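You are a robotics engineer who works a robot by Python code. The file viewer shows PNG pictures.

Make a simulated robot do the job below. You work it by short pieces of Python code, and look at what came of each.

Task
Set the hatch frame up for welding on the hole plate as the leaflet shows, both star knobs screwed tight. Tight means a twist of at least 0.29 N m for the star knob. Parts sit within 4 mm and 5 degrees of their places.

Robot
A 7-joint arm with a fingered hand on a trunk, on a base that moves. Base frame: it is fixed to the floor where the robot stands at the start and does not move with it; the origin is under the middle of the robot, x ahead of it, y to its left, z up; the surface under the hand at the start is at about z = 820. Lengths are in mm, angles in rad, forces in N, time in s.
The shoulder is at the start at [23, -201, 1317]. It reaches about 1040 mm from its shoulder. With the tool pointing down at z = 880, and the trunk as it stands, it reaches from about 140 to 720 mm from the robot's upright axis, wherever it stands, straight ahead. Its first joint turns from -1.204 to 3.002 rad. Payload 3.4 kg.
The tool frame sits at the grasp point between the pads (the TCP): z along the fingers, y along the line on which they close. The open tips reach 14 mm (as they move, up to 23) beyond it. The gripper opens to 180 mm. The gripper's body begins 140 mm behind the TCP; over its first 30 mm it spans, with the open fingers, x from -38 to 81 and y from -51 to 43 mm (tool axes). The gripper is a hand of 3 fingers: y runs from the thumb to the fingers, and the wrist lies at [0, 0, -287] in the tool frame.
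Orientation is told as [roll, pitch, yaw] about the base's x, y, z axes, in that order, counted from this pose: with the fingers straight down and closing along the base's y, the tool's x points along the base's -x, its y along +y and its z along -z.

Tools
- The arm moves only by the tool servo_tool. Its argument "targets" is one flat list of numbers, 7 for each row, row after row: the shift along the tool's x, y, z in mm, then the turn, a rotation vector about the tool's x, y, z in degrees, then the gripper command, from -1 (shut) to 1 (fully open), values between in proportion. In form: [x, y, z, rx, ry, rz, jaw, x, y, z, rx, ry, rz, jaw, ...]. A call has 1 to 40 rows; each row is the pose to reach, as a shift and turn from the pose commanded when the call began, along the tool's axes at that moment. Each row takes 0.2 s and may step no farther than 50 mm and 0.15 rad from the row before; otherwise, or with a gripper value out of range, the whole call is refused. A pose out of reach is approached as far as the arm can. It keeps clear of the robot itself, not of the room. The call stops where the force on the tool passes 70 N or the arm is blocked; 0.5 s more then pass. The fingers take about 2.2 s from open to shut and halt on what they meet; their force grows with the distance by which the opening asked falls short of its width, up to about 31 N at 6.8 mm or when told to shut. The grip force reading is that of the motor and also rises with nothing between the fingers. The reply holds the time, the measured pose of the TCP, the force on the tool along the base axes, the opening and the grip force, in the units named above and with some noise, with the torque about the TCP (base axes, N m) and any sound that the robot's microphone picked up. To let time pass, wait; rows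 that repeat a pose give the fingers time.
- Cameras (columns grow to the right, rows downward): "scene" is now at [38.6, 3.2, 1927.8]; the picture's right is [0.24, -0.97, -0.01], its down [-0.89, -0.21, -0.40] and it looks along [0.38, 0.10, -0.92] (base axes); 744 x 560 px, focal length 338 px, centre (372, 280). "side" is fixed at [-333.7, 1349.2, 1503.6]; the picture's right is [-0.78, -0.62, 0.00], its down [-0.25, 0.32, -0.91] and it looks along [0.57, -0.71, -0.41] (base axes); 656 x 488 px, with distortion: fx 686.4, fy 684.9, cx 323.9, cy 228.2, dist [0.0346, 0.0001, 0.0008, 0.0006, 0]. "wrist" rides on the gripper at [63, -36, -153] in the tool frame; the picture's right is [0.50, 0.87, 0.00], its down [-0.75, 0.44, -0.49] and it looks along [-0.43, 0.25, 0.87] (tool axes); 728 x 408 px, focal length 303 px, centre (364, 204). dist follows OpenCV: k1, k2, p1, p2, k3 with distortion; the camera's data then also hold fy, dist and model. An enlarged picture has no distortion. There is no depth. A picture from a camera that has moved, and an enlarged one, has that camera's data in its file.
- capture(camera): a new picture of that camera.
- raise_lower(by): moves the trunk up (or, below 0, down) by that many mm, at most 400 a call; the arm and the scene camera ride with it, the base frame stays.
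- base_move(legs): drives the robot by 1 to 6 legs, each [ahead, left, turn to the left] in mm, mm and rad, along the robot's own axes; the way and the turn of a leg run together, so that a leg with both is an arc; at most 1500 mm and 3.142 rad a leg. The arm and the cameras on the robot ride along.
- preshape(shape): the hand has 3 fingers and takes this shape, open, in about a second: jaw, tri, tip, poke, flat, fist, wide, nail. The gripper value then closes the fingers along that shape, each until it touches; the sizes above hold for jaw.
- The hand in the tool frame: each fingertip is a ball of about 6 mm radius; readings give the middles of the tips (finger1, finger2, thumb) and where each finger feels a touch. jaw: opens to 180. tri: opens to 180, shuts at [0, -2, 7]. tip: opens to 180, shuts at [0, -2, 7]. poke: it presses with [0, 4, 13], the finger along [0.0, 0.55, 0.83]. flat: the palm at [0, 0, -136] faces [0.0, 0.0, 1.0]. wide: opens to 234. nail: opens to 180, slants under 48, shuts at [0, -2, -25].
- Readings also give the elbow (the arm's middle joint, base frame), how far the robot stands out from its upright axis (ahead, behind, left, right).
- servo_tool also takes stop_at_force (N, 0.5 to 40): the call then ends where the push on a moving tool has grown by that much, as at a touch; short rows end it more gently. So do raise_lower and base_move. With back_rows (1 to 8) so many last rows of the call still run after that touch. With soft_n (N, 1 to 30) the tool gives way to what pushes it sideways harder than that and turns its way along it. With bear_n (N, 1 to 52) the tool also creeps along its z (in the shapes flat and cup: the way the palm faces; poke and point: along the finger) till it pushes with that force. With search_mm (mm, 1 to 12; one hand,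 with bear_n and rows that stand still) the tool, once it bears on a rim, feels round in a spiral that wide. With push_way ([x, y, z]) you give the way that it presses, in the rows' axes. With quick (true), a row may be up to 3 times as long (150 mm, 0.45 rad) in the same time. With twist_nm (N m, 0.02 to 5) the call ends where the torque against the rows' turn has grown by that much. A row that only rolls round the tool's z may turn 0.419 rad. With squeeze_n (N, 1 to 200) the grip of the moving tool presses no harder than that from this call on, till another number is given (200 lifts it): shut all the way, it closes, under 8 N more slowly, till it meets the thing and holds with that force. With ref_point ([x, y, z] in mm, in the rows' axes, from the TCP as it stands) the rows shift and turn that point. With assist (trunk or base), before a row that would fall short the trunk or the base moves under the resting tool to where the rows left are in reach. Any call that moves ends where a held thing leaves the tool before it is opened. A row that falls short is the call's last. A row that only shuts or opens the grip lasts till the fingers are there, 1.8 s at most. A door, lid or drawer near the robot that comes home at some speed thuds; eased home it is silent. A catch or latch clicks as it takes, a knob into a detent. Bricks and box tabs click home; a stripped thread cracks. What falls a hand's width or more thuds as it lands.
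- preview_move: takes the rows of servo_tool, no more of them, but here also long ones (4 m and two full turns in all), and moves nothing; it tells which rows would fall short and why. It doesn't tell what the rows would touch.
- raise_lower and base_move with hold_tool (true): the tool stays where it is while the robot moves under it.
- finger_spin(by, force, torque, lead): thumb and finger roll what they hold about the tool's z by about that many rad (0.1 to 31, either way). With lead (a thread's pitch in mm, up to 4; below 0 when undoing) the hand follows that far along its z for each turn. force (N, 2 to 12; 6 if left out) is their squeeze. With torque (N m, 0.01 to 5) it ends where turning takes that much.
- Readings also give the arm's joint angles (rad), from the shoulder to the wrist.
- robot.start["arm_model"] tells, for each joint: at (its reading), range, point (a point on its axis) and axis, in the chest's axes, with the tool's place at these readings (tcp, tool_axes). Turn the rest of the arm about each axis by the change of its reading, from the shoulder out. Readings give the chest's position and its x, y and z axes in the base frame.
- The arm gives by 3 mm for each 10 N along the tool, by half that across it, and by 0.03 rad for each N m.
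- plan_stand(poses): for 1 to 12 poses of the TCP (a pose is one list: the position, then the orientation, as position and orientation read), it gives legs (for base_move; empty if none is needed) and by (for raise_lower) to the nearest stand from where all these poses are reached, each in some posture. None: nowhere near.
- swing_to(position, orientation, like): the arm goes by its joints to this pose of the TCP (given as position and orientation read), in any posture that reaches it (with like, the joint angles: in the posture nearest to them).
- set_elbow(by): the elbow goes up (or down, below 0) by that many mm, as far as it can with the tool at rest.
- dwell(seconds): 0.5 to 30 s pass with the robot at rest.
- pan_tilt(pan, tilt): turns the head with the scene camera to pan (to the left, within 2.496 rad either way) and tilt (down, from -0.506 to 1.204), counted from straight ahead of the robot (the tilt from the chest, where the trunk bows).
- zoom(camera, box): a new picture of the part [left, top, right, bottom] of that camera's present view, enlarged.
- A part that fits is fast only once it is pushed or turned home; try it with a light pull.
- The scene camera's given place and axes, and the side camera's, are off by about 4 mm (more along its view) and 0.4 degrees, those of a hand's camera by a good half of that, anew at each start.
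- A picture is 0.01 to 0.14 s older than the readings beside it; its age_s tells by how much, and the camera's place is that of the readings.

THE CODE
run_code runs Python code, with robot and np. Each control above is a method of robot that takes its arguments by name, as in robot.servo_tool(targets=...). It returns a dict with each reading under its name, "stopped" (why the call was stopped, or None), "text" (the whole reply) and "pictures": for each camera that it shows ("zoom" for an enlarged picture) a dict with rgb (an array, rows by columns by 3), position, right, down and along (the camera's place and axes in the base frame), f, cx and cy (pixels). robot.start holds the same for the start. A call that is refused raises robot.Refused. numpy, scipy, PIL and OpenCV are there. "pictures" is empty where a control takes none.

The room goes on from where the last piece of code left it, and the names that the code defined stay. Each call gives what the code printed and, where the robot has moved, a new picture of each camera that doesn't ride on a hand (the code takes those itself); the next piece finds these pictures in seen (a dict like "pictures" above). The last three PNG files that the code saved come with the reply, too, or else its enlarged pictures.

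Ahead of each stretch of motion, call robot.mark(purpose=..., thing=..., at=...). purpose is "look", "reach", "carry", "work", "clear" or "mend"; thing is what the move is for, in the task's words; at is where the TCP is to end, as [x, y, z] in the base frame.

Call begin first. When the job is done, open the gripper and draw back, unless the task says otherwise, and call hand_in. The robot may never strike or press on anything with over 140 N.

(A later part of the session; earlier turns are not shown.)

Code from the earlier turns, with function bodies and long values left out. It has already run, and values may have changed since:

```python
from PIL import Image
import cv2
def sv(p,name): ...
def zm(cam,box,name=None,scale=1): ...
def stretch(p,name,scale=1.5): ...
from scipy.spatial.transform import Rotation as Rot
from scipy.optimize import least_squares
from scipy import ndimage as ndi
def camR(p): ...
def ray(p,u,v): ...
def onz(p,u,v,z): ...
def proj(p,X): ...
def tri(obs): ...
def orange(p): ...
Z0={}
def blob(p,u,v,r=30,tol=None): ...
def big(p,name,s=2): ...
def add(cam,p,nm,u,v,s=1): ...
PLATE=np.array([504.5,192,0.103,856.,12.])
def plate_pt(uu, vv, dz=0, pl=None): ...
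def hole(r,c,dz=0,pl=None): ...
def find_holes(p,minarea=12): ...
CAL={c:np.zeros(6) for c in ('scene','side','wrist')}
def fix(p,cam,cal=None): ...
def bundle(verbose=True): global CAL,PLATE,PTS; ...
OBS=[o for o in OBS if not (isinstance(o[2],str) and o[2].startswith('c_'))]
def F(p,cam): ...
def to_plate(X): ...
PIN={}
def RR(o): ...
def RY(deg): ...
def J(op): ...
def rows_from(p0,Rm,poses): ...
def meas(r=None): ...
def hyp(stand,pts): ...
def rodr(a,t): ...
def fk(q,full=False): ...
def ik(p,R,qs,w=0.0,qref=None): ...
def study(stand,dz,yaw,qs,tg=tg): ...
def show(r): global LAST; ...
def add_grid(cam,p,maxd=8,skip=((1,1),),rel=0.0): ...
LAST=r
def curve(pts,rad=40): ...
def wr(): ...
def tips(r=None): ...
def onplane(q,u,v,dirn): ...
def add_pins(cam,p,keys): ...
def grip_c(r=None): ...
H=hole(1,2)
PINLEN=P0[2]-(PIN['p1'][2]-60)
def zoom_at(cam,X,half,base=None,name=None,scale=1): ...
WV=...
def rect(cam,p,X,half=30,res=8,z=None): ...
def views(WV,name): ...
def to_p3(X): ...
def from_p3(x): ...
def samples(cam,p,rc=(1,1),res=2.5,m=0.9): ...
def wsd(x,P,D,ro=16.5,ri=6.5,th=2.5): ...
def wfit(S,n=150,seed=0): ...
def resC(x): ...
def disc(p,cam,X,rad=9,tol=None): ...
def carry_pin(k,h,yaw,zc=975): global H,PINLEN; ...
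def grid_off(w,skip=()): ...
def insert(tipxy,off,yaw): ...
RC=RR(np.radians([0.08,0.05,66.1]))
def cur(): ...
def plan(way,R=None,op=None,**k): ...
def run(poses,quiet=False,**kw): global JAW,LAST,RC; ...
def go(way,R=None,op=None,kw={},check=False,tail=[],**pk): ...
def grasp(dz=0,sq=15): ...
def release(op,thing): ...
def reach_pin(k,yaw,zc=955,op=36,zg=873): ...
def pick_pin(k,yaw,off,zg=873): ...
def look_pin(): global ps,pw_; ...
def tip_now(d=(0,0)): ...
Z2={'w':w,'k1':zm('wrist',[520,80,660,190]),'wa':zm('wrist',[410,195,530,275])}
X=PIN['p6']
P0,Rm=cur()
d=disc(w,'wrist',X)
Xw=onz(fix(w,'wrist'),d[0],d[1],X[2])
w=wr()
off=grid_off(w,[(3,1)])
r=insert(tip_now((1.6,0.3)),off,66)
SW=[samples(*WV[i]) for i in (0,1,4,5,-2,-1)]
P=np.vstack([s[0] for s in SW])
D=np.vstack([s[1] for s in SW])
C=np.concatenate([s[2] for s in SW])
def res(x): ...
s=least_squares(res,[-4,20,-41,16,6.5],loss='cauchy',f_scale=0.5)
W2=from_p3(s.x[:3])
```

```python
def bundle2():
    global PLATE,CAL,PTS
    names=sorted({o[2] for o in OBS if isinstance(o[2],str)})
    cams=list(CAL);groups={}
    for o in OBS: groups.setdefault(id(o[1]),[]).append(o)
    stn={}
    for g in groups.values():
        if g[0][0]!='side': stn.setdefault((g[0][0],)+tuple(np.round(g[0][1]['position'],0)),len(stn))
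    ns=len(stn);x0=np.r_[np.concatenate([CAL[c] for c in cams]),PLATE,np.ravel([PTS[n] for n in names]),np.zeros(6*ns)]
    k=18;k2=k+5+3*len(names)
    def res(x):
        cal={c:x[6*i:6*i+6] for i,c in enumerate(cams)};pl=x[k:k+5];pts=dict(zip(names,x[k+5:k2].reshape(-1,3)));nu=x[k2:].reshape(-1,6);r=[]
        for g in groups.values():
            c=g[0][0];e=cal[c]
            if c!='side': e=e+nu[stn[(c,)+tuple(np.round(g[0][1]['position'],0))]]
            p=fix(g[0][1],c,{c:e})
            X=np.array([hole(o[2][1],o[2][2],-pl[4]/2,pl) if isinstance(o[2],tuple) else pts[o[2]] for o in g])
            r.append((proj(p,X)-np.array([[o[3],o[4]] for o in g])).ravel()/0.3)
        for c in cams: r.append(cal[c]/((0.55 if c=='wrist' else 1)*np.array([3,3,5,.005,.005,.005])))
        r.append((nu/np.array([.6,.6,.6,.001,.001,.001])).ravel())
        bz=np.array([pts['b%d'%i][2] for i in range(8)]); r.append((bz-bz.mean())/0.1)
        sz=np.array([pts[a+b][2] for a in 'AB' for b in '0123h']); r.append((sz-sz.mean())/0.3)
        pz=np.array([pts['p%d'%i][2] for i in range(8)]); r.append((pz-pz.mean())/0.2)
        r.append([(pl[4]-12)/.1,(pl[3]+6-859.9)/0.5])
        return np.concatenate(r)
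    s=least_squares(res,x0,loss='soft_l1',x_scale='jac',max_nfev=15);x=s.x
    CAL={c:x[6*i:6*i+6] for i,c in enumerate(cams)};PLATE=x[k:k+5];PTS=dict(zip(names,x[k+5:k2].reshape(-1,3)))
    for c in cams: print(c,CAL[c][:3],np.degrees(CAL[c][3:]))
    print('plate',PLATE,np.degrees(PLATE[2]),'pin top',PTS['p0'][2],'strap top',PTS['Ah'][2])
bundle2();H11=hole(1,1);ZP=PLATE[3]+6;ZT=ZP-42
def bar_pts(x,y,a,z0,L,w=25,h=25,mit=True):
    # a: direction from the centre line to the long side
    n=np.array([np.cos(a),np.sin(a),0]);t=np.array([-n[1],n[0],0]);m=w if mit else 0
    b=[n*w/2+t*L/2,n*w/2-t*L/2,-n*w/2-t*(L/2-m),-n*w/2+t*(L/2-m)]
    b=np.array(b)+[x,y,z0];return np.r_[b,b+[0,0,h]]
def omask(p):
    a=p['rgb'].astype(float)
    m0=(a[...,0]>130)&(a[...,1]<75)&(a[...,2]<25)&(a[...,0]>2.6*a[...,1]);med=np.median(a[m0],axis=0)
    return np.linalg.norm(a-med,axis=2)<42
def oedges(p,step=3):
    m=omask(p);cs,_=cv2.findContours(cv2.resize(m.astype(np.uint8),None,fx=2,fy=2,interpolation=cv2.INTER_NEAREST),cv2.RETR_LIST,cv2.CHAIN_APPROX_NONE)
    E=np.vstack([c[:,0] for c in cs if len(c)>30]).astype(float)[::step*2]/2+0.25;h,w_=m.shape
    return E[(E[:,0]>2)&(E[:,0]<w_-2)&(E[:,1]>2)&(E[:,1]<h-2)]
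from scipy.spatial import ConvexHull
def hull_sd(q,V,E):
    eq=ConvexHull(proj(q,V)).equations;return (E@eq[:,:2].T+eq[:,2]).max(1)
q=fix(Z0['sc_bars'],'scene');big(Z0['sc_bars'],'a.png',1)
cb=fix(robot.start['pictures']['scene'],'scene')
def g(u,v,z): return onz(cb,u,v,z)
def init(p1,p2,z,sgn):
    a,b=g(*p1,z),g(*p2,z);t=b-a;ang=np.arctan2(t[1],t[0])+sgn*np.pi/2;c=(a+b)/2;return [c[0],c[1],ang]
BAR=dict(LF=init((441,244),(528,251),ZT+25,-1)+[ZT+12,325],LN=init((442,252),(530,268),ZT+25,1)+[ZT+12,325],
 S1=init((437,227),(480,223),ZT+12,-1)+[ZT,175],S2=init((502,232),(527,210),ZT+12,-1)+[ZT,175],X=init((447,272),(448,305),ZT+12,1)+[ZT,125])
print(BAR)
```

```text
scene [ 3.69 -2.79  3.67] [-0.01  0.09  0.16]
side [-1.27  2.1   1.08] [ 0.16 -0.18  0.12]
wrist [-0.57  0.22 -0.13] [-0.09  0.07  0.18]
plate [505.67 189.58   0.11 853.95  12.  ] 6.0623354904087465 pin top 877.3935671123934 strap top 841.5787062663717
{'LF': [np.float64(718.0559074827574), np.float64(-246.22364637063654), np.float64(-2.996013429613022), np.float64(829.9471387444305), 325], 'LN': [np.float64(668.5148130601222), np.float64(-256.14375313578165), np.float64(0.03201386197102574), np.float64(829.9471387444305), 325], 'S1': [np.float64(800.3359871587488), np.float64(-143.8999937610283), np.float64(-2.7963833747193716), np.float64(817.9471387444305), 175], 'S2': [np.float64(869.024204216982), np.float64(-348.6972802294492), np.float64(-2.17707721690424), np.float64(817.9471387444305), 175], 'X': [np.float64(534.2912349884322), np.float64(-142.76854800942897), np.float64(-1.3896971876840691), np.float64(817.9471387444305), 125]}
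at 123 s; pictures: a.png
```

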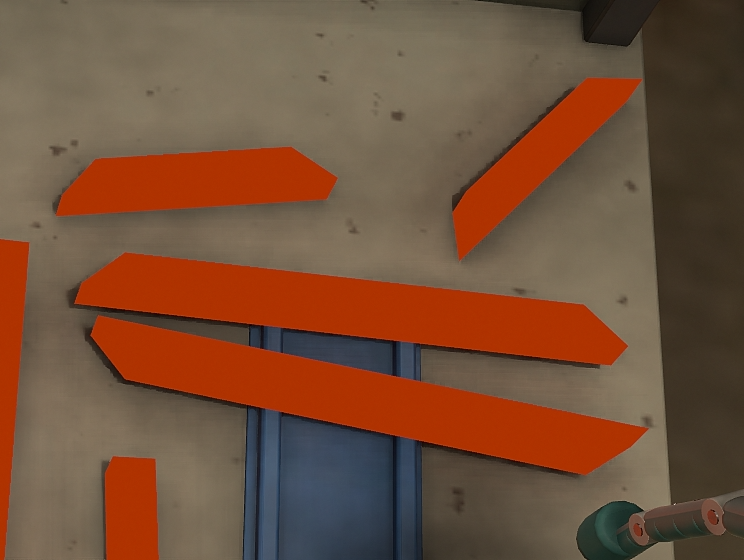

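```python
VB=[(fix(Z0['sc_bars'],'scene'),oedges(Z0['sc_bars'])),(fix(Z0['sc_straps'],'scene'),oedges(Z0['sc_straps'])),(fix(Z2['sc_bars'],'scene'),oedges(Z2['sc_bars'])),(fix(Z0['wr_1'],'wrist'),oedges(Z0['wr_1'])),(fix(Z0['sd_r1'],'side'),oedges(Z0['sd_r1']))]
keys=list(BAR)
def unp(x):
    w_,h_,LL,LS,LX,zr,z0=x[15:]
    return {k:bar_pts(*x[3*i:3*i+3],zr if k[0]=='L' else z0,dict(L=LL,S=LS,X=LX)[k[0]],w_,h_,k!='X') for i,k in enumerate(keys)}
x=np.r_[np.ravel([BAR[k][:3] for k in keys]),25,25,325,175,125,ZT+12,ZT]
for thr in (40,15,5,2.5):
    B=unp(x);sel=[]
    for q,E in VB:
        d=np.min([hull_sd(q,V,E) for V in B.values()],axis=0);sel.append(E[np.abs(d)<thr])
    def res(x):
        B=unp(x);return np.concatenate([np.min([hull_sd(q,V,E) for V in B.values()],axis=0) for (q,_),E in zip(VB,sel)])
    s=least_squares(res,x,loss='cauchy',f_scale=thr/4,x_scale='jac');x=s.x
    print(thr,[len(e) for e in sel],np.abs(s.fun).mean(),x[15:])
for i,k in enumerate(keys): BAR[k]=x[3*i:3*i+3].copy();print(k,BAR[k][:2],np.degrees(BAR[k][2]),to_plate(BAR[k]))
def draw(q,Vs,col=(255,255,255)):
    im=q['rgb'].copy()
    for V in Vs:
        c=(proj(q,V)-0.5)*16
        for a,b in [(0,1),(1,2),(2,3),(3,0),(4,5),(5,6),(6,7),(7,4),(0,4),(1,5),(2,6),(3,7)]: cv2.line(im,tuple(c[a].astype(int)),tuple(c[b].astype(int)),col,1,cv2.LINE_AA,4)
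    return im
Image.fromarray(np.hstack([draw(VB[0][0],unp(x).values()),draw(VB[2][0],unp(x).values())])).save('a.png')
for k in 'AB':
    c=np.array([PTS[k+str(i)] for i in range(4)]);t=(c[1]+c[2]-c[0]-c[3])/2;print(k,c.mean(0),PTS[k+'h'],np.linalg.norm(t),np.degrees(np.arctan2(t[1],t[0])))
```

```text
40 [1357, 310, 1433, 1204, 829] 1.3537267903252803 [ 24.61  24.21 323.6  173.51 124.   831.82 817.6 ]
15 [1345, 310, 1397, 1158, 788] 0.6296637144281886 [ 24.55  24.26 322.82 172.63 123.12 831.92 817.68]
5 [1345, 310, 1393, 1125, 756] 0.4999066795727786 [ 24.56  24.24 322.74 172.6  122.96 831.96 817.73]
2.5 [1345, 310, 1393, 1121, 744] 0.48978484368560693 [ 24.56  24.21 322.7  172.66 122.96 831.92 817.76]
LF [ 722.48 -240.34] -173.9320819905758 [450.41 170.19]
LN [ 661.79 -255.65] 0.2839018251131666 [459.23 108.23]
S1 [ 799.32 -138.57] -162.1631185698249 [357.33 257.35]
S2 [ 867.79 -347.58] -122.9449393489916 [572.4  303.36]
X [ 532.14 -141.73] -79.84649697360844 [332.25  -8.67]
A [ 440.32 -244.91  841.47] [ 440.31 -244.94  841.58] 174.76944580685074 -75.97265841610388
B [ 389.11 -275.41  841.45] [ 389.21 -275.62  841.56] 175.10168796435994 -83.85023111078834
at 123 s; pictures: a.png
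```

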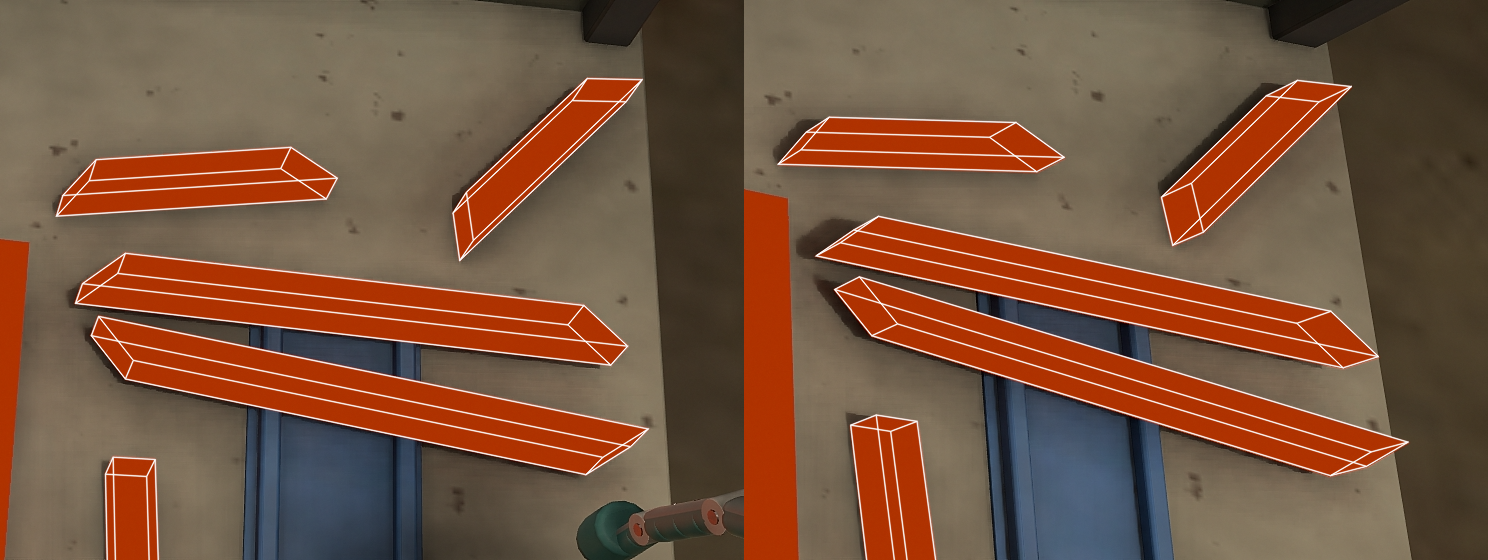

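```python
release(40,'stop pin')
def bar_grip(k,thumb_long,along=0,gy=-5.8):
    x,y,a=BAR[k];yaw=np.degrees(a)+(90 if thumb_long else -90);yaw=(yaw+60)%360-60
    return np.array([x,y,0])-RY(yaw)@np.array([along,gy,0]),yaw
T,yaw=bar_grip('LF',False);print(T,yaw)
robot.mark(purpose='reach',thing='long frame bar',at=[float(T[0]),float(T[1]),850.])
P0,Rm=cur()
go([[P0[0],P0[1],965],[500,250,985]],RY(yaw),op=54,rad=30,turn=(0.3,1),jawspan=(0.3,1),check=True)
def base(legs,**kw):
    global LAST,RC
    h0=LAST['robot x, y, heading'][2];r=robot.base_move(legs=[[float(v) for v in l] for l in legs],**kw);show(r)
    print('  base',r['robot x, y, heading'],r['joint angles'])
    if not kw.get('hold_tool'): RC=Rot.from_euler('z',r['robot x, y, heading'][2]-h0).as_matrix()@RC
    return r
r=base([[0,-125,0],[112,-97,0]])
```

```text
t 125.1 pos [486.2 363.  892.8] ori [ 0.   -0.06 65.83] F [-1.2, 0.2, 0.0] T [0.0, -0.01, -0.03] op 39.6 gf 0.1 stop None
[ 716.71 -240.95    0.  ] 96.0679180094242
t 127.8 pos [499.5 249.7 982.9] ori [ 0.   -0.23 95.91] F [0.3, 0.3, 0.2] T [0.01, -0.03, 0.0] op 53.7 gf 0.0 stop None
t 130.6 pos [633.6  40.3 981.5] ori [-0.11  0.   96.31] F [0.2, -0.3, -0.1] T [-0.02, -0.03, -0.01] op 53.5 gf 0.1 stop None
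  base [124.6, 330.4, 0.1] [1.326, 1.199, -1.393, 1.756, -1.677, 1.531, 0.543]
at 131 s; pictures: scene, side
```

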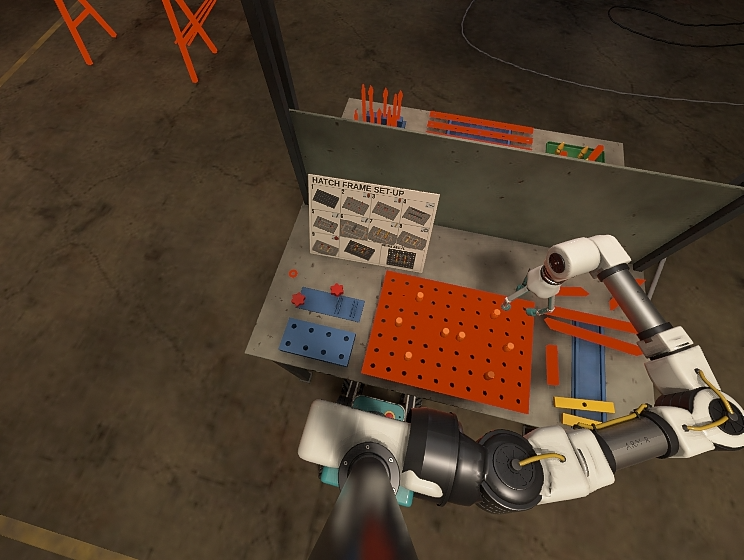

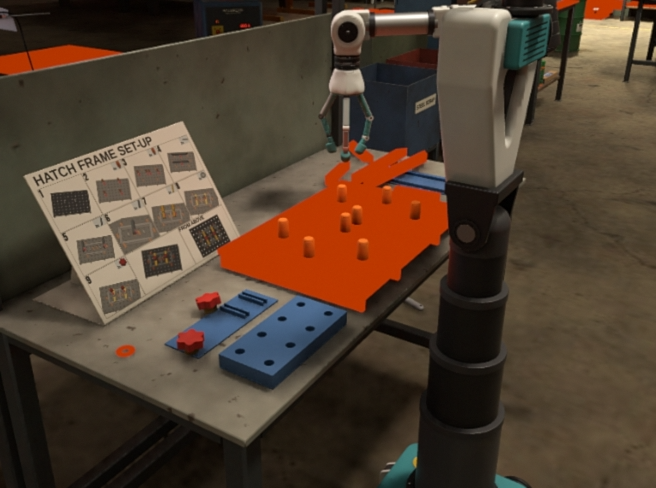

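```python
P0,Rm=cur()
go([[T[0],T[1],935],[T[0],T[1],885]],RY(yaw),rad=40,check=True)
print(LAST['joint angles'],LAST['fingertips'])
LEN=dict(L=323.3,S=173.2,X=123.4)
def bpts(k,pose=None,z0=None):
    pose=BAR[k] if pose is None else pose
    return bar_pts(*pose,(ZT+13.8 if k[0]=='L' else ZT) if z0 is None else z0,LEN[k[0]],24.8,24.8,k!='X')
def bar_off(w,k,others,thr=4,z0=None):
    q=fix(w,'wrist');E=oedges(w,1);a=w['rgb'].astype(int)
    gr=ndi.binary_dilation((a[...,1]>a[...,0]+8),iterations=4)
    E=E[~gr[E[:,1].astype(int),E[:,0].astype(int)]]
    x=np.zeros(3)
    def f(x,E): return np.min([hull_sd(q,bpts(k,BAR[k]+x,z0),E)]+[hull_sd(q,bpts(o,BAR[o]+[x[0],x[1],0]),E) for o in others],axis=0)
    for t in (thr*2,thr,thr/2):
        Es=E[np.abs(f(x,E))<t];s=least_squares(lambda x:np.r_[f(x,Es),x/[3,3,.02]],x,loss='cauchy',f_scale=t/4,x_scale=[1,1,.01]);x=s.x
    print('  bar offset',x[:2],np.degrees(x[2]).round(2),len(Es),np.abs(s.fun).mean().round(2));return x
w=wr();x=bar_off(w,'LF',['LN','S1','S2'])
Image.fromarray(draw(fix(w,'wrist'),[bpts(k) for k in BAR])).resize((1456,816)).save('a.png')
```

```text
t 133.5 pos [ 721.2 -238.8  886.3] ori [-0.06  0.   96.31] F [-0.7, -0.2, -0.2] T [-0.01, 0.02, -0.03] op 53.5 gf 0.1 stop None
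[1.206, 1.169, -1.424, 0.855, -1.555, 1.323, -0.333] [[28.0, 17.0, 7.3], [-29.3, 17.5, 7.5], [-0.5, -33.1, 6.5]]
  bar offset [ 1.23 -0.95] 0.05 1814 0.59
at 134 s; pictures: scene, side, a.png
```

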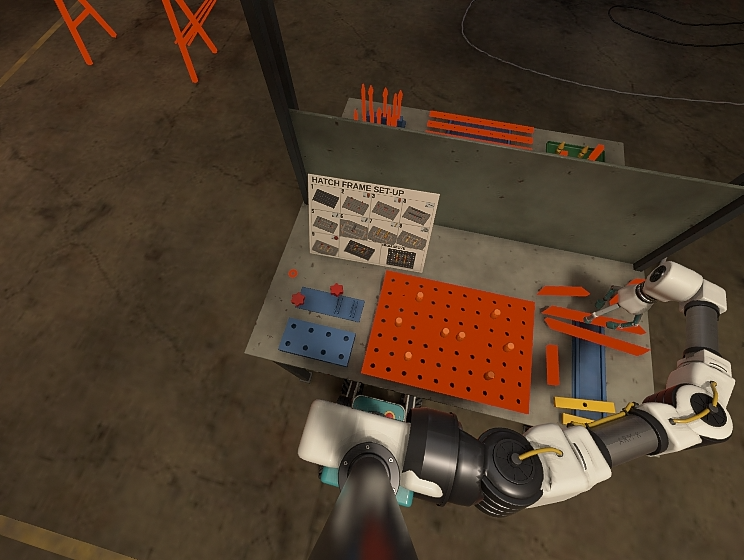

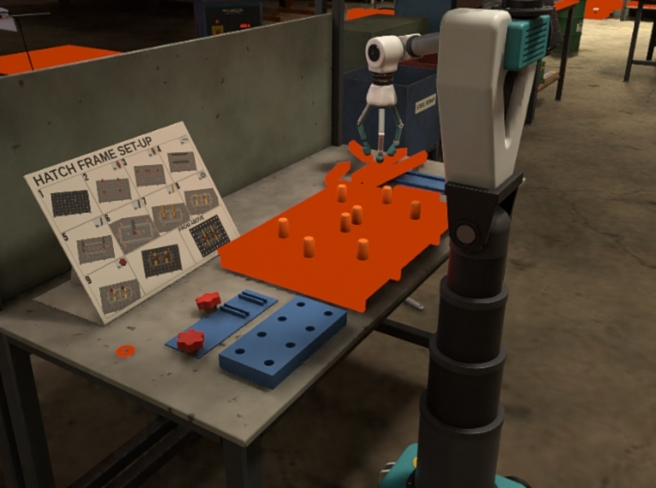

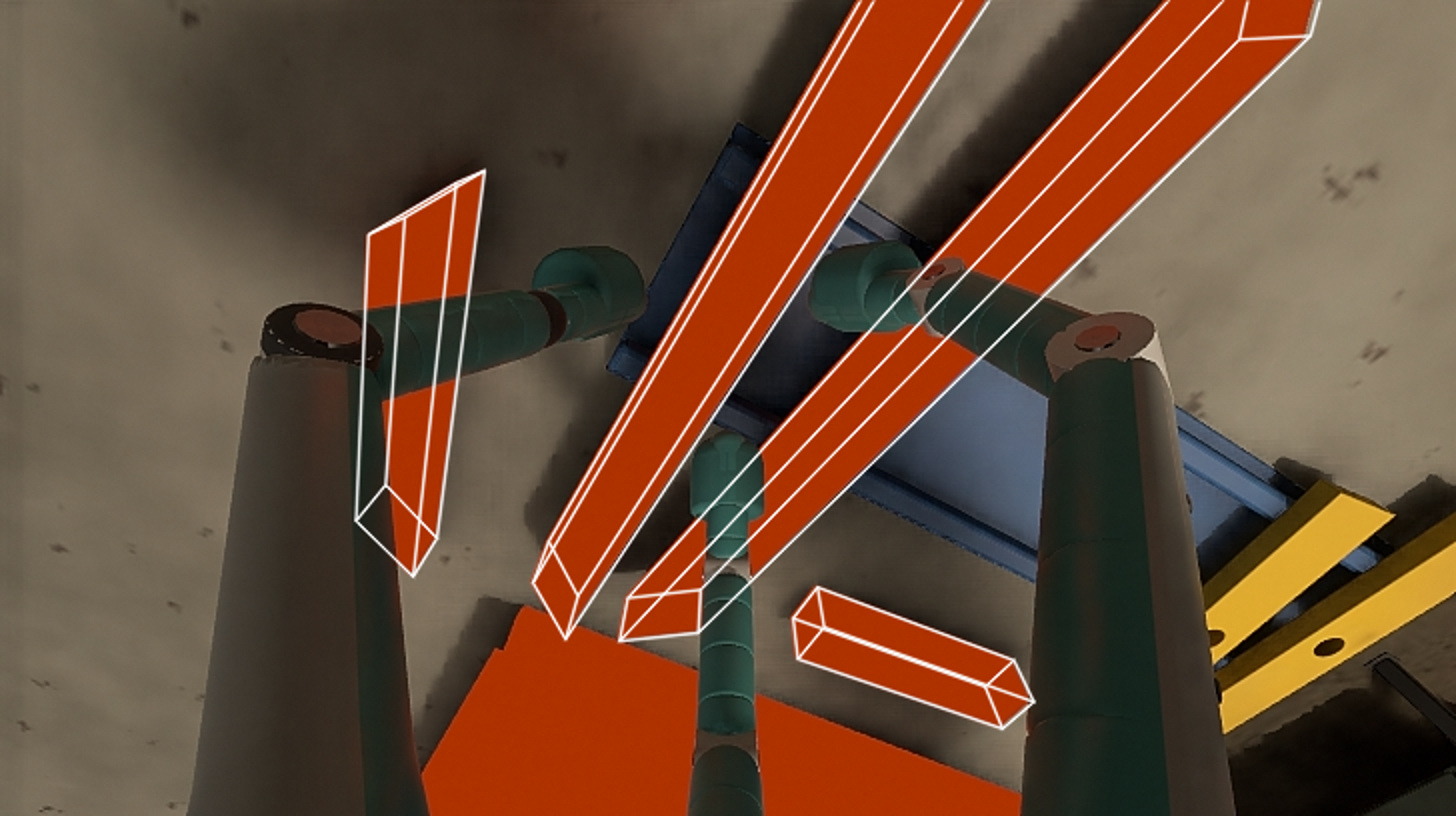

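```python
T,yaw=bar_grip('LF',False,gy=-5.3);T[:2]+=x[:2]
r=go([[T[0],T[1],872],[T[0],T[1],853]],RY(yaw),rad=5,vmax=12,acc=6,tail=[-1.0],kw=dict(squeeze_n=30))
print(r['fingertips'],r.get('touch'))
w=wr();x=bar_off(w,'LF',[])
P0,Rm=meas();print('bar in tool',Rm.T@(np.r_[(BAR['LF']+x)[:2],ZT+13.8+12.4]-P0))
Image.fromarray(draw(fix(w,'wrist'),[bpts('LF',BAR['LF']+x)])).resize((1456,816)).save('a.png')
```

```text
t 137.3 pos [ 718.6 -243.1  851.9] ori [-0.06  0.   96.31] F [0.7, 0.3, -1.6] T [-0.03, 0.0, 0.01] op 29.2 gf 29.7 stop None
[[3.8, 7.8, 3.0], [-5.3, 8.5, 2.3], [0.3, -22.7, 5.6]] [[3.4, 6.0, 6.2], [-4.8, 5.9, 4.2], [0.2, -20.8, 6.5]]
  bar offset [ 4.33 -0.29] -0.5 768 0.41
bar in tool [-1.55 -8.42  7.76]
at 137 s; pictures: scene, side, a.png
```

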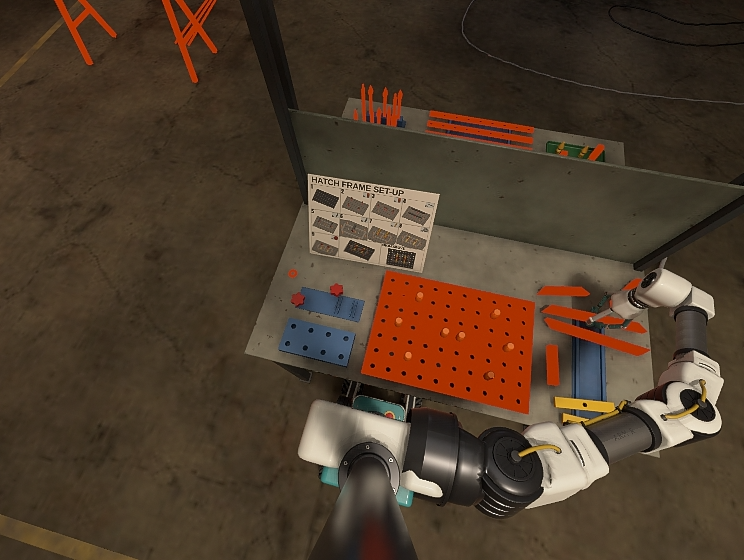

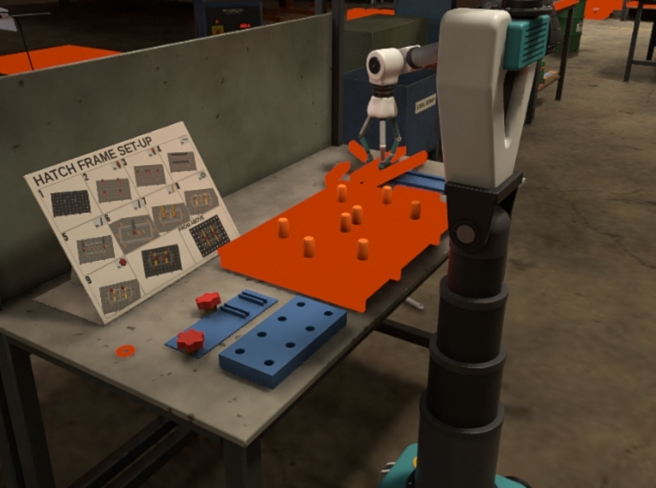

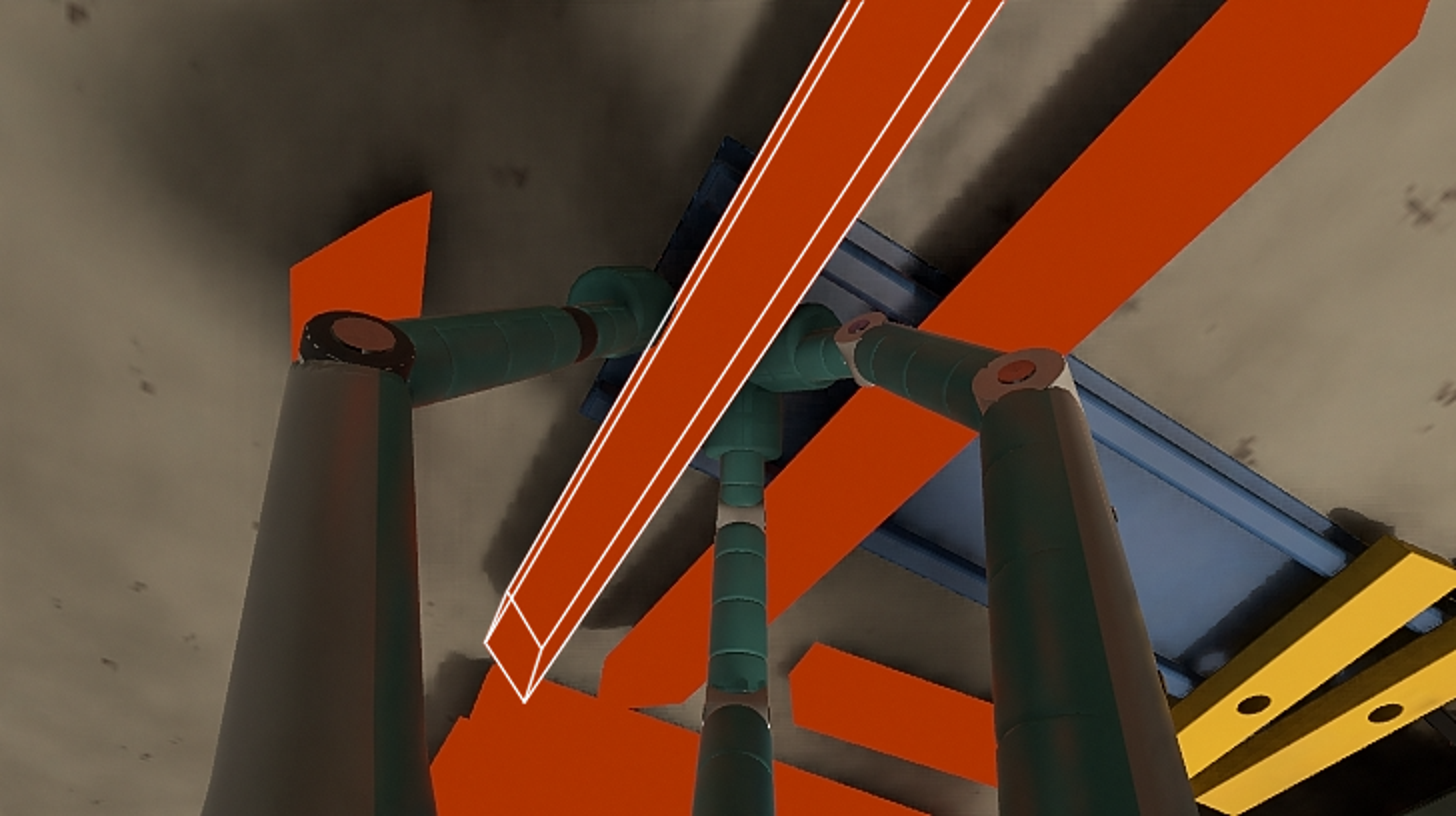

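```python
def fit_held(k,w,x0,thr=5,extra=[],free=(0,1,2,3,4,5),ignore=[]):
    # x: bar centre in tool axes, then rotation vector; bar's long side along +y (x0[6]=1) or -y
    P0,Rm=meas();sg=x0[6]
    V0=bar_pts(0,0,sg*np.pi/2,-12.4,LEN[k[0]],24.8,24.8,k!='X')
    def V(x): return P0+(V0@Rot.from_rotvec(x[3:6]).as_matrix().T+x[:3])@Rm.T
    obs=[]
    for cam,p in [('wrist',w)]+extra:
        q=fix(p,cam);E=oedges(p,1);a=p['rgb'].astype(int)
        gr=ndi.binary_dilation((a[...,1]>a[...,0]+8),iterations=4);E=E[~gr[E[:,1].astype(int),E[:,0].astype(int)]]
        for o in ignore: E=E[np.abs(hull_sd(q,o,E))>2.5]
        obs.append((q,E))
    x=np.array(x0[:6],float);xi=x.copy()
    for t in (thr*2,thr,thr/2,1.5):
        sel=[E[np.abs(hull_sd(q,V(x),E))<t] for q,E in obs]
        s=least_squares(lambda x:np.r_[np.concatenate([hull_sd(q,V(x),E) for (q,_),E in zip(obs,sel)]),(x-xi)/[2,2,1,.02,.05,.05]],x,loss='cauchy',f_scale=t/3,x_scale=[1,1,1,.01,.01,.01]);x=s.x
    print('  held',x[:3],np.degrees(x[3:]),[len(e) for e in sel],np.abs(s.fun).mean().round(2))
    return np.r_[x,sg],V(x)
def plate_box(): return np.array([plate_pt(a,b,c) for c in (-12,0) for a,b in ((-255,-180),(255,-180),(255,180),(-255,180))])
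C=plate_pt(0,-74.5);robot.mark(purpose='carry',thing='long frame bar',at=[float(C[0]-8),float(C[1]),880.])
P0,Rm=cur()
r=go([[P0[0]-3,P0[1]+3,905]],RY(yaw),vmax=25,acc=8)
print(r['fingertips'],r.get('touch'))
w=wr();hx,V=fit_held('LF',w,[-1.5,-8.4,7.8,0,0,0,1],ignore=[bpts('LN'),bpts('S1'),plate_box()])
Image.fromarray(draw(fix(w,'wrist'),[V])).resize((1456,816)).save('a.png')
```

```text
t 139.5 pos [ 714.6 -239.9  906.5] ori [-0.06  0.   96.31] F [0.3, -0.3, -5.2] T [-0.02, 0.02, 0.01] op 29.7 gf 30.1 stop None
[[2.4, 6.4, 2.4], [-6.1, 7.6, 4.7], [0.2, -23.8, 6.0]] [[1.7, 4.2, 6.0], [-5.8, 4.1, 6.1], [-0.1, -21.9, 5.9]]
  held [-7.99 -9.81 10.09] [-0.37  3.14  2.31] [690] 0.25
at 140 s; pictures: scene, side, a.png
```

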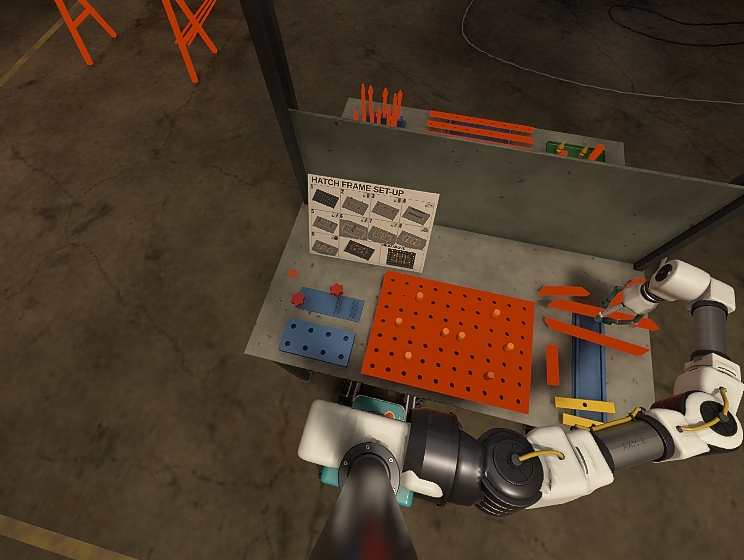

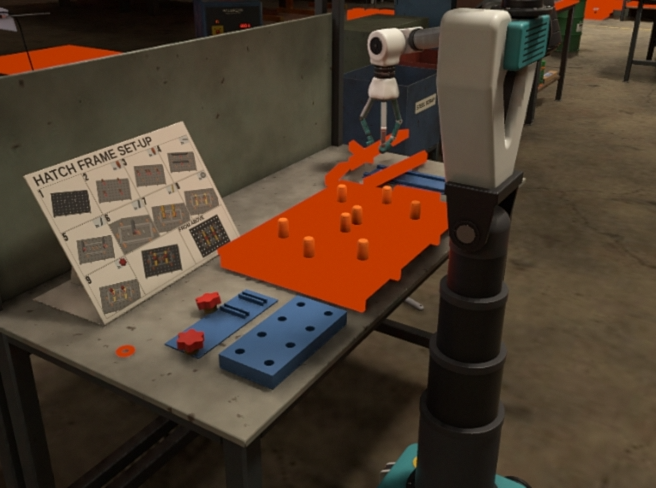

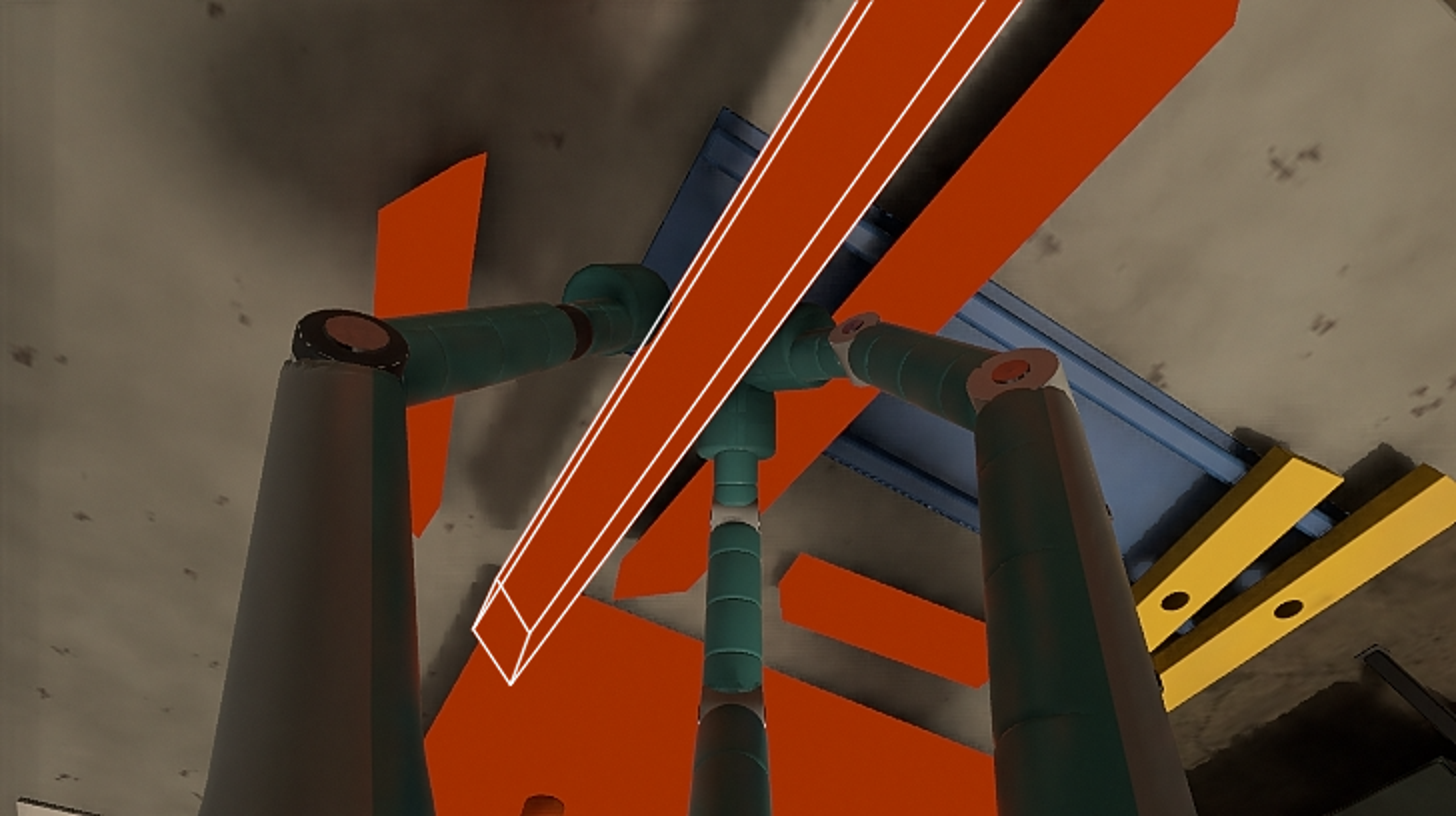

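```python
psc=zm('scene',[535,265,670,366]);psd=zm('side',[315,115,445,212])
ign=[bpts('LN'),bpts('S1'),bpts('S2'),plate_box()]
hx,V=fit_held('LF',w,[-1.5,-9.5,9,0,0.02,0.04,1],extra=[('scene',psc),('side',psd)],ignore=ign,thr=8)
a=draw(fix(psc,'scene'),[V]);b=draw(fix(psd,'side'),[V]);o=np.zeros((560,1400,3),np.uint8);o[:,:744]=a;o[:489,744:]=b;Image.fromarray(o).save('a.png')
```

```text
held [-2.43 -9.78  8.64] [-0.15  2.56  2.38] [688, 1009, 481] 0.38
at 140 s; pictures: a.png
```

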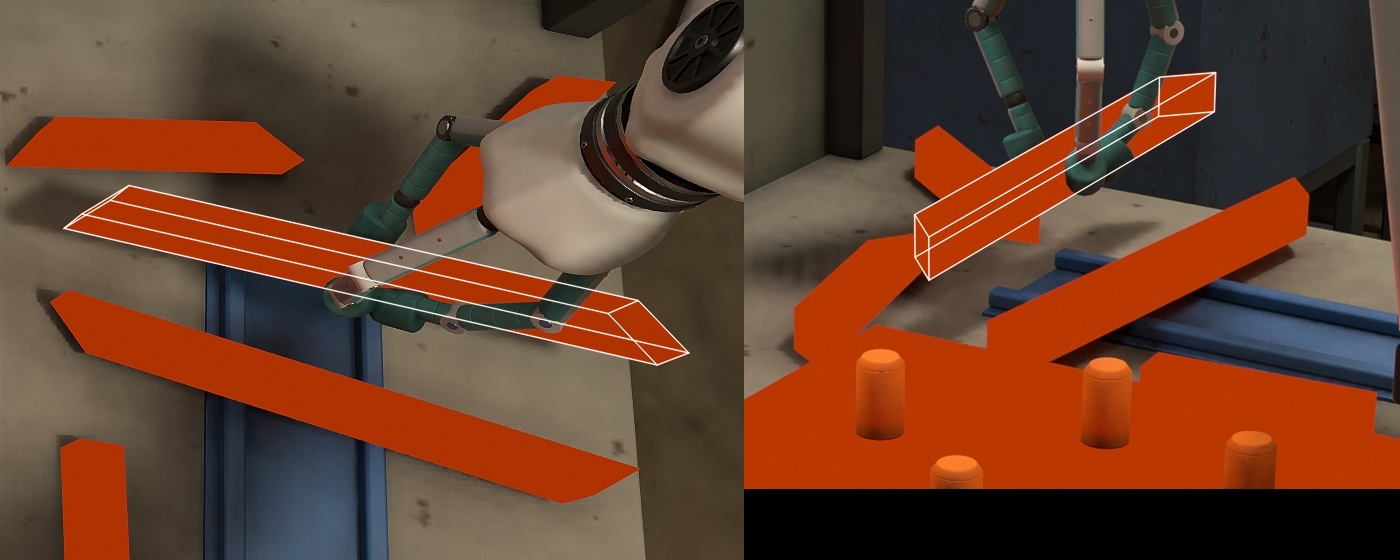

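```python
PY=np.degrees(PLATE[2])
def hand_for(hx,uv,yaw0,z):
    yaw=yaw0+np.degrees(hx[5]);T=plate_pt(*uv)-RY(yaw)@np.r_[hx[:2],0];T[2]=z;return T,yaw
T,yaw=hand_for(hx,(0,-67),PY+90,935)
P0,Rm=cur()
r=go([[P0[0]-25,P0[1]+25,968],[T[0]+10,T[1]-15,968],T],RY(yaw),rad=[40,25],vmax=36,acc=8,check=True)
print(r['fingertips'],r.get('touch'),r['joint angles'])
w=wr();off=grid_off(w);psc=zm('scene',[360,290,540,425]);psd=zm('side',[300,150,450,262])
hx2,V=fit_held('LF',w,hx,extra=[('scene',psc),('side',psd)],ignore=[plate_box()],thr=2)
a=draw(fix(psc,'scene'),[V]);b=draw(fix(psd,'side'),[V]);o=np.zeros((560,1400,3),np.uint8);o[:,:744]=a;o[:489,744:]=b;Image.fromarray(o).save('a.png')
Image.fromarray(draw(fix(w,'wrist'),[V])).resize((1456,816)).save('b.png')
```

```text
t 144.8 pos [426.8 175.6 934.4] ori [ 0.    0.06 98.66] F [0.6, 0.7, -3.6] T [-0.06, 0.0, -0.04] op 28.5 gf 30.1 stop None
[[1.9, 6.8, 4.1], [-6.8, 8.1, 4.0], [0.2, -23.8, 6.0]] [[1.6, 3.5, 6.0], [-6.3, 3.8, 6.0], [-0.4, -22.1, 5.8]] [1.183, 1.093, -1.471, 2.375, -1.881, 1.532, 1.234]
wrist holes 11 of 28 [-0.56  1.73] [0.69 0.78]
  held [-5.47 -9.39  6.89] [-2.37  2.13  2.91] [80, 26, 228] 0.43
at 145 s; pictures: scene, side, a.png, b.png
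```

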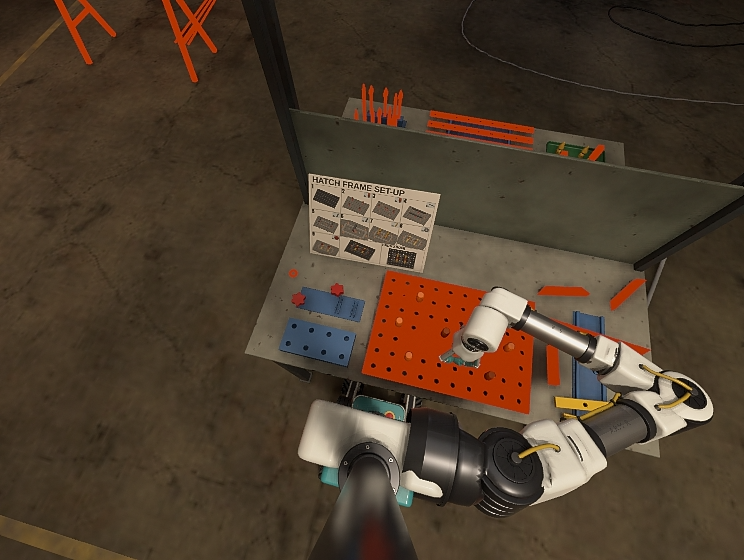

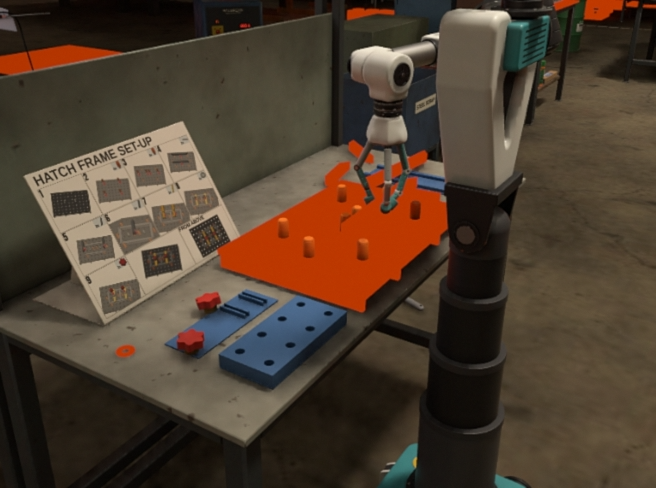

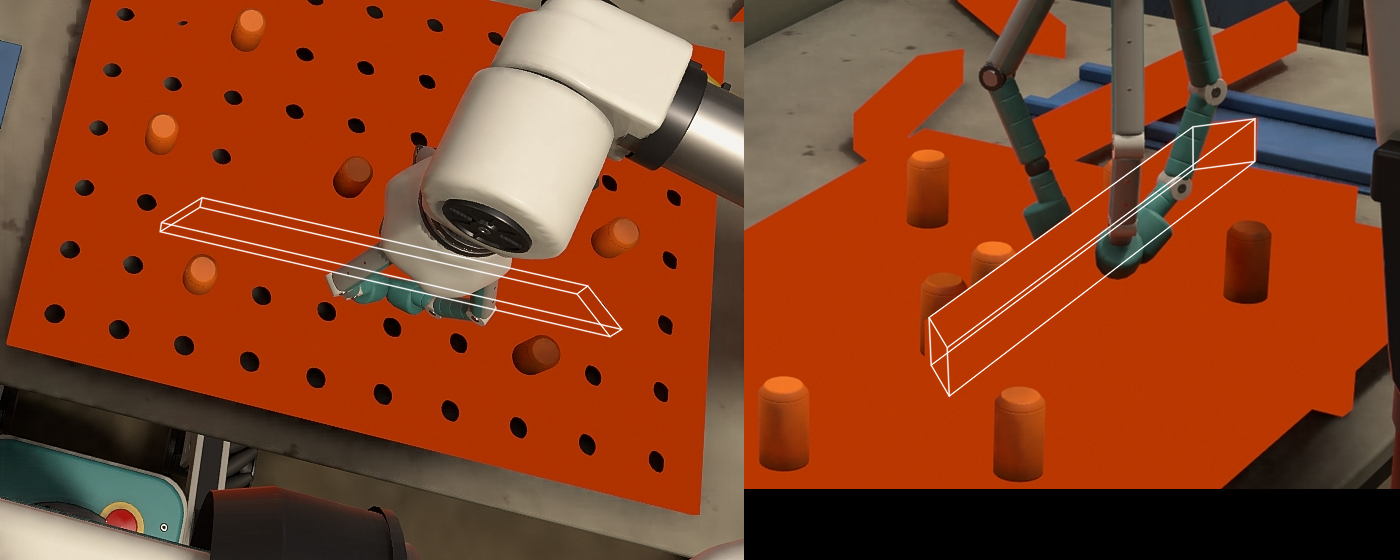

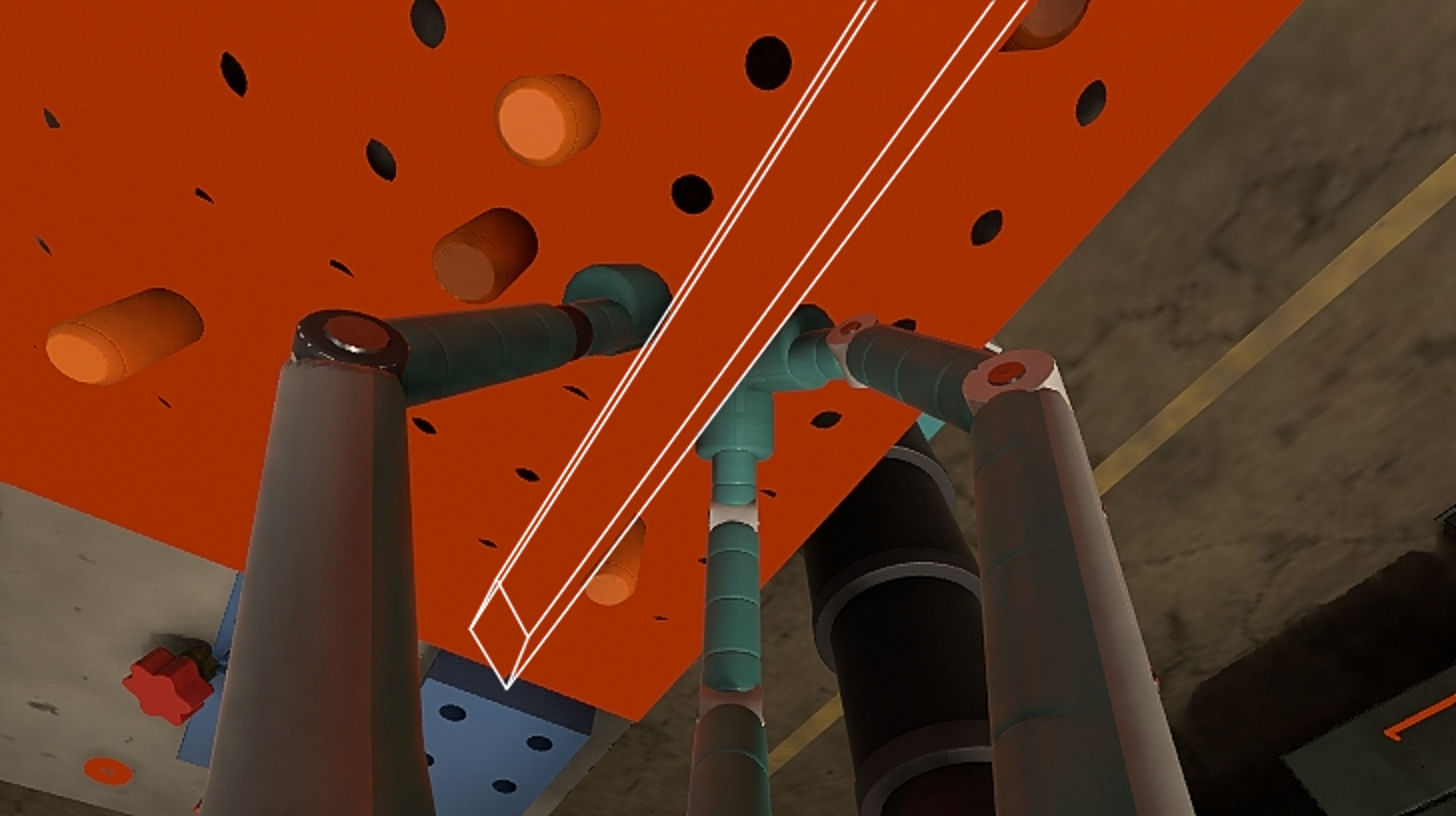

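```python
def localize(w,cam='wrist',verbose=True):
    # correction (dx,dy,dz,dyaw) to add to the read pose so that the holes fit the grid
    q=fix(w,cam);P0=meas()[0];U=[];G=[]
    for u,v,ar in find_holes(w):
        X=onz(q,u,v,PLATE[3]);uu,vv=to_plate(X);c=int(round(uu/50+4.5));r=int(round(3-vv/50))
        if not(0<=r<7 and 0<=c<10): continue
        dv=ray(q,u,v);s=12*np.hypot(dv[0],dv[1])/abs(dv[2]);R_=8.1
        if s>=2*R_-3: continue
        A=2*R_**2*np.arccos(s/2/R_)-s/2*np.sqrt(4*R_**2-s*s)
        P3=proj(q,[X,X+[1,0,0],X+[0,1,0]]);e1=P3[1]-P3[0];e2=P3[2]-P3[0];Ae=A*abs(e1[0]*e2[1]-e1[1]*e2[0])
        if np.linalg.norm(X[:2]-hole(r,c)[:2])<6 and 0.95<ar/Ae<1.6: U.append((u,v));G.append(hole(r,c,-6))
    U=np.array(U);G=np.array(G)
    def cam_(x):
        Rr=Rot.from_rotvec(x[3:]).as_matrix();p=dict(q);p['position']=P0+x[:3]+Rr@(q['position']-P0)
        for k in ('right','down','along'): p[k]=Rr@q[k]
        return p
    if len(U)<3: print('  few holes');return np.zeros(6),q
    s=least_squares(lambda x:np.r_[((proj(cam_(x),G)-U)/0.25).ravel(),x/[1.5,1.5,1,.002,.002,.004]],np.zeros(6),loss='cauchy',x_scale=[1,1,1,.002,.002,.002])
    if verbose: print('  localize',len(U),s.x[:3],np.degrees(s.x[3:]),'res px',(np.abs(s.fun[:-6]).mean()*0.25).round(2))
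    return s.x,cam_(s.x)
cx,qw=localize(w)
hx[5]=np.radians(2.7)
T,yaw=hand_for(hx,(0,-69),PY+90,881);T[:2]-=cx[:2]
P0,Rm=cur()
r=go([[T[0],T[1],915],T],RY(yaw),rad=8,vmax=10,acc=5,kw=dict(stop_at_force=9))
print(r['fingertips'],r.get('touch'))
w=wr();cx,qw=localize(w);psc=zm('scene',[360,290,540,425]);psd=zm('side',[300,160,450,272])
hx2,V=fit_held('LF',w,np.r_[hx[:3],0,0,hx[5:]],extra=[('scene',psc),('side',psd)],ignore=[plate_box()],thr=2)
Image.fromarray(draw(fix(w,'wrist'),[V])).resize((1456,816)).save('b.png')
```

```text
localize 10 [ 0.5  -0.91 -1.61] [-0.05  0.01 -0.05] res px 0.13
t 147.5 pos [427.6 180.9 879.8] ori [-0.11 -0.06 99.12] F [-0.2, -0.4, -3.1] T [0.07, 0.06, -0.02] op 28.4 gf 29.8 stop None
[[1.9, 6.8, 4.1], [-6.8, 8.1, 4.0], [0.2, -23.8, 6.0]] [[1.3, 4.7, 5.8], [-6.0, 4.2, 6.3], [-0.1, -21.3, 5.9]]
  localize 9 [ 0.79 -0.08  0.03] [ 0.01 -0.08  0.03] res px 0.15
  held [-7.55 -9.79  5.79] [-0.86 -0.23  3.12] [91, 121, 96] 0.5
at 148 s; pictures: scene, side, b.png
```

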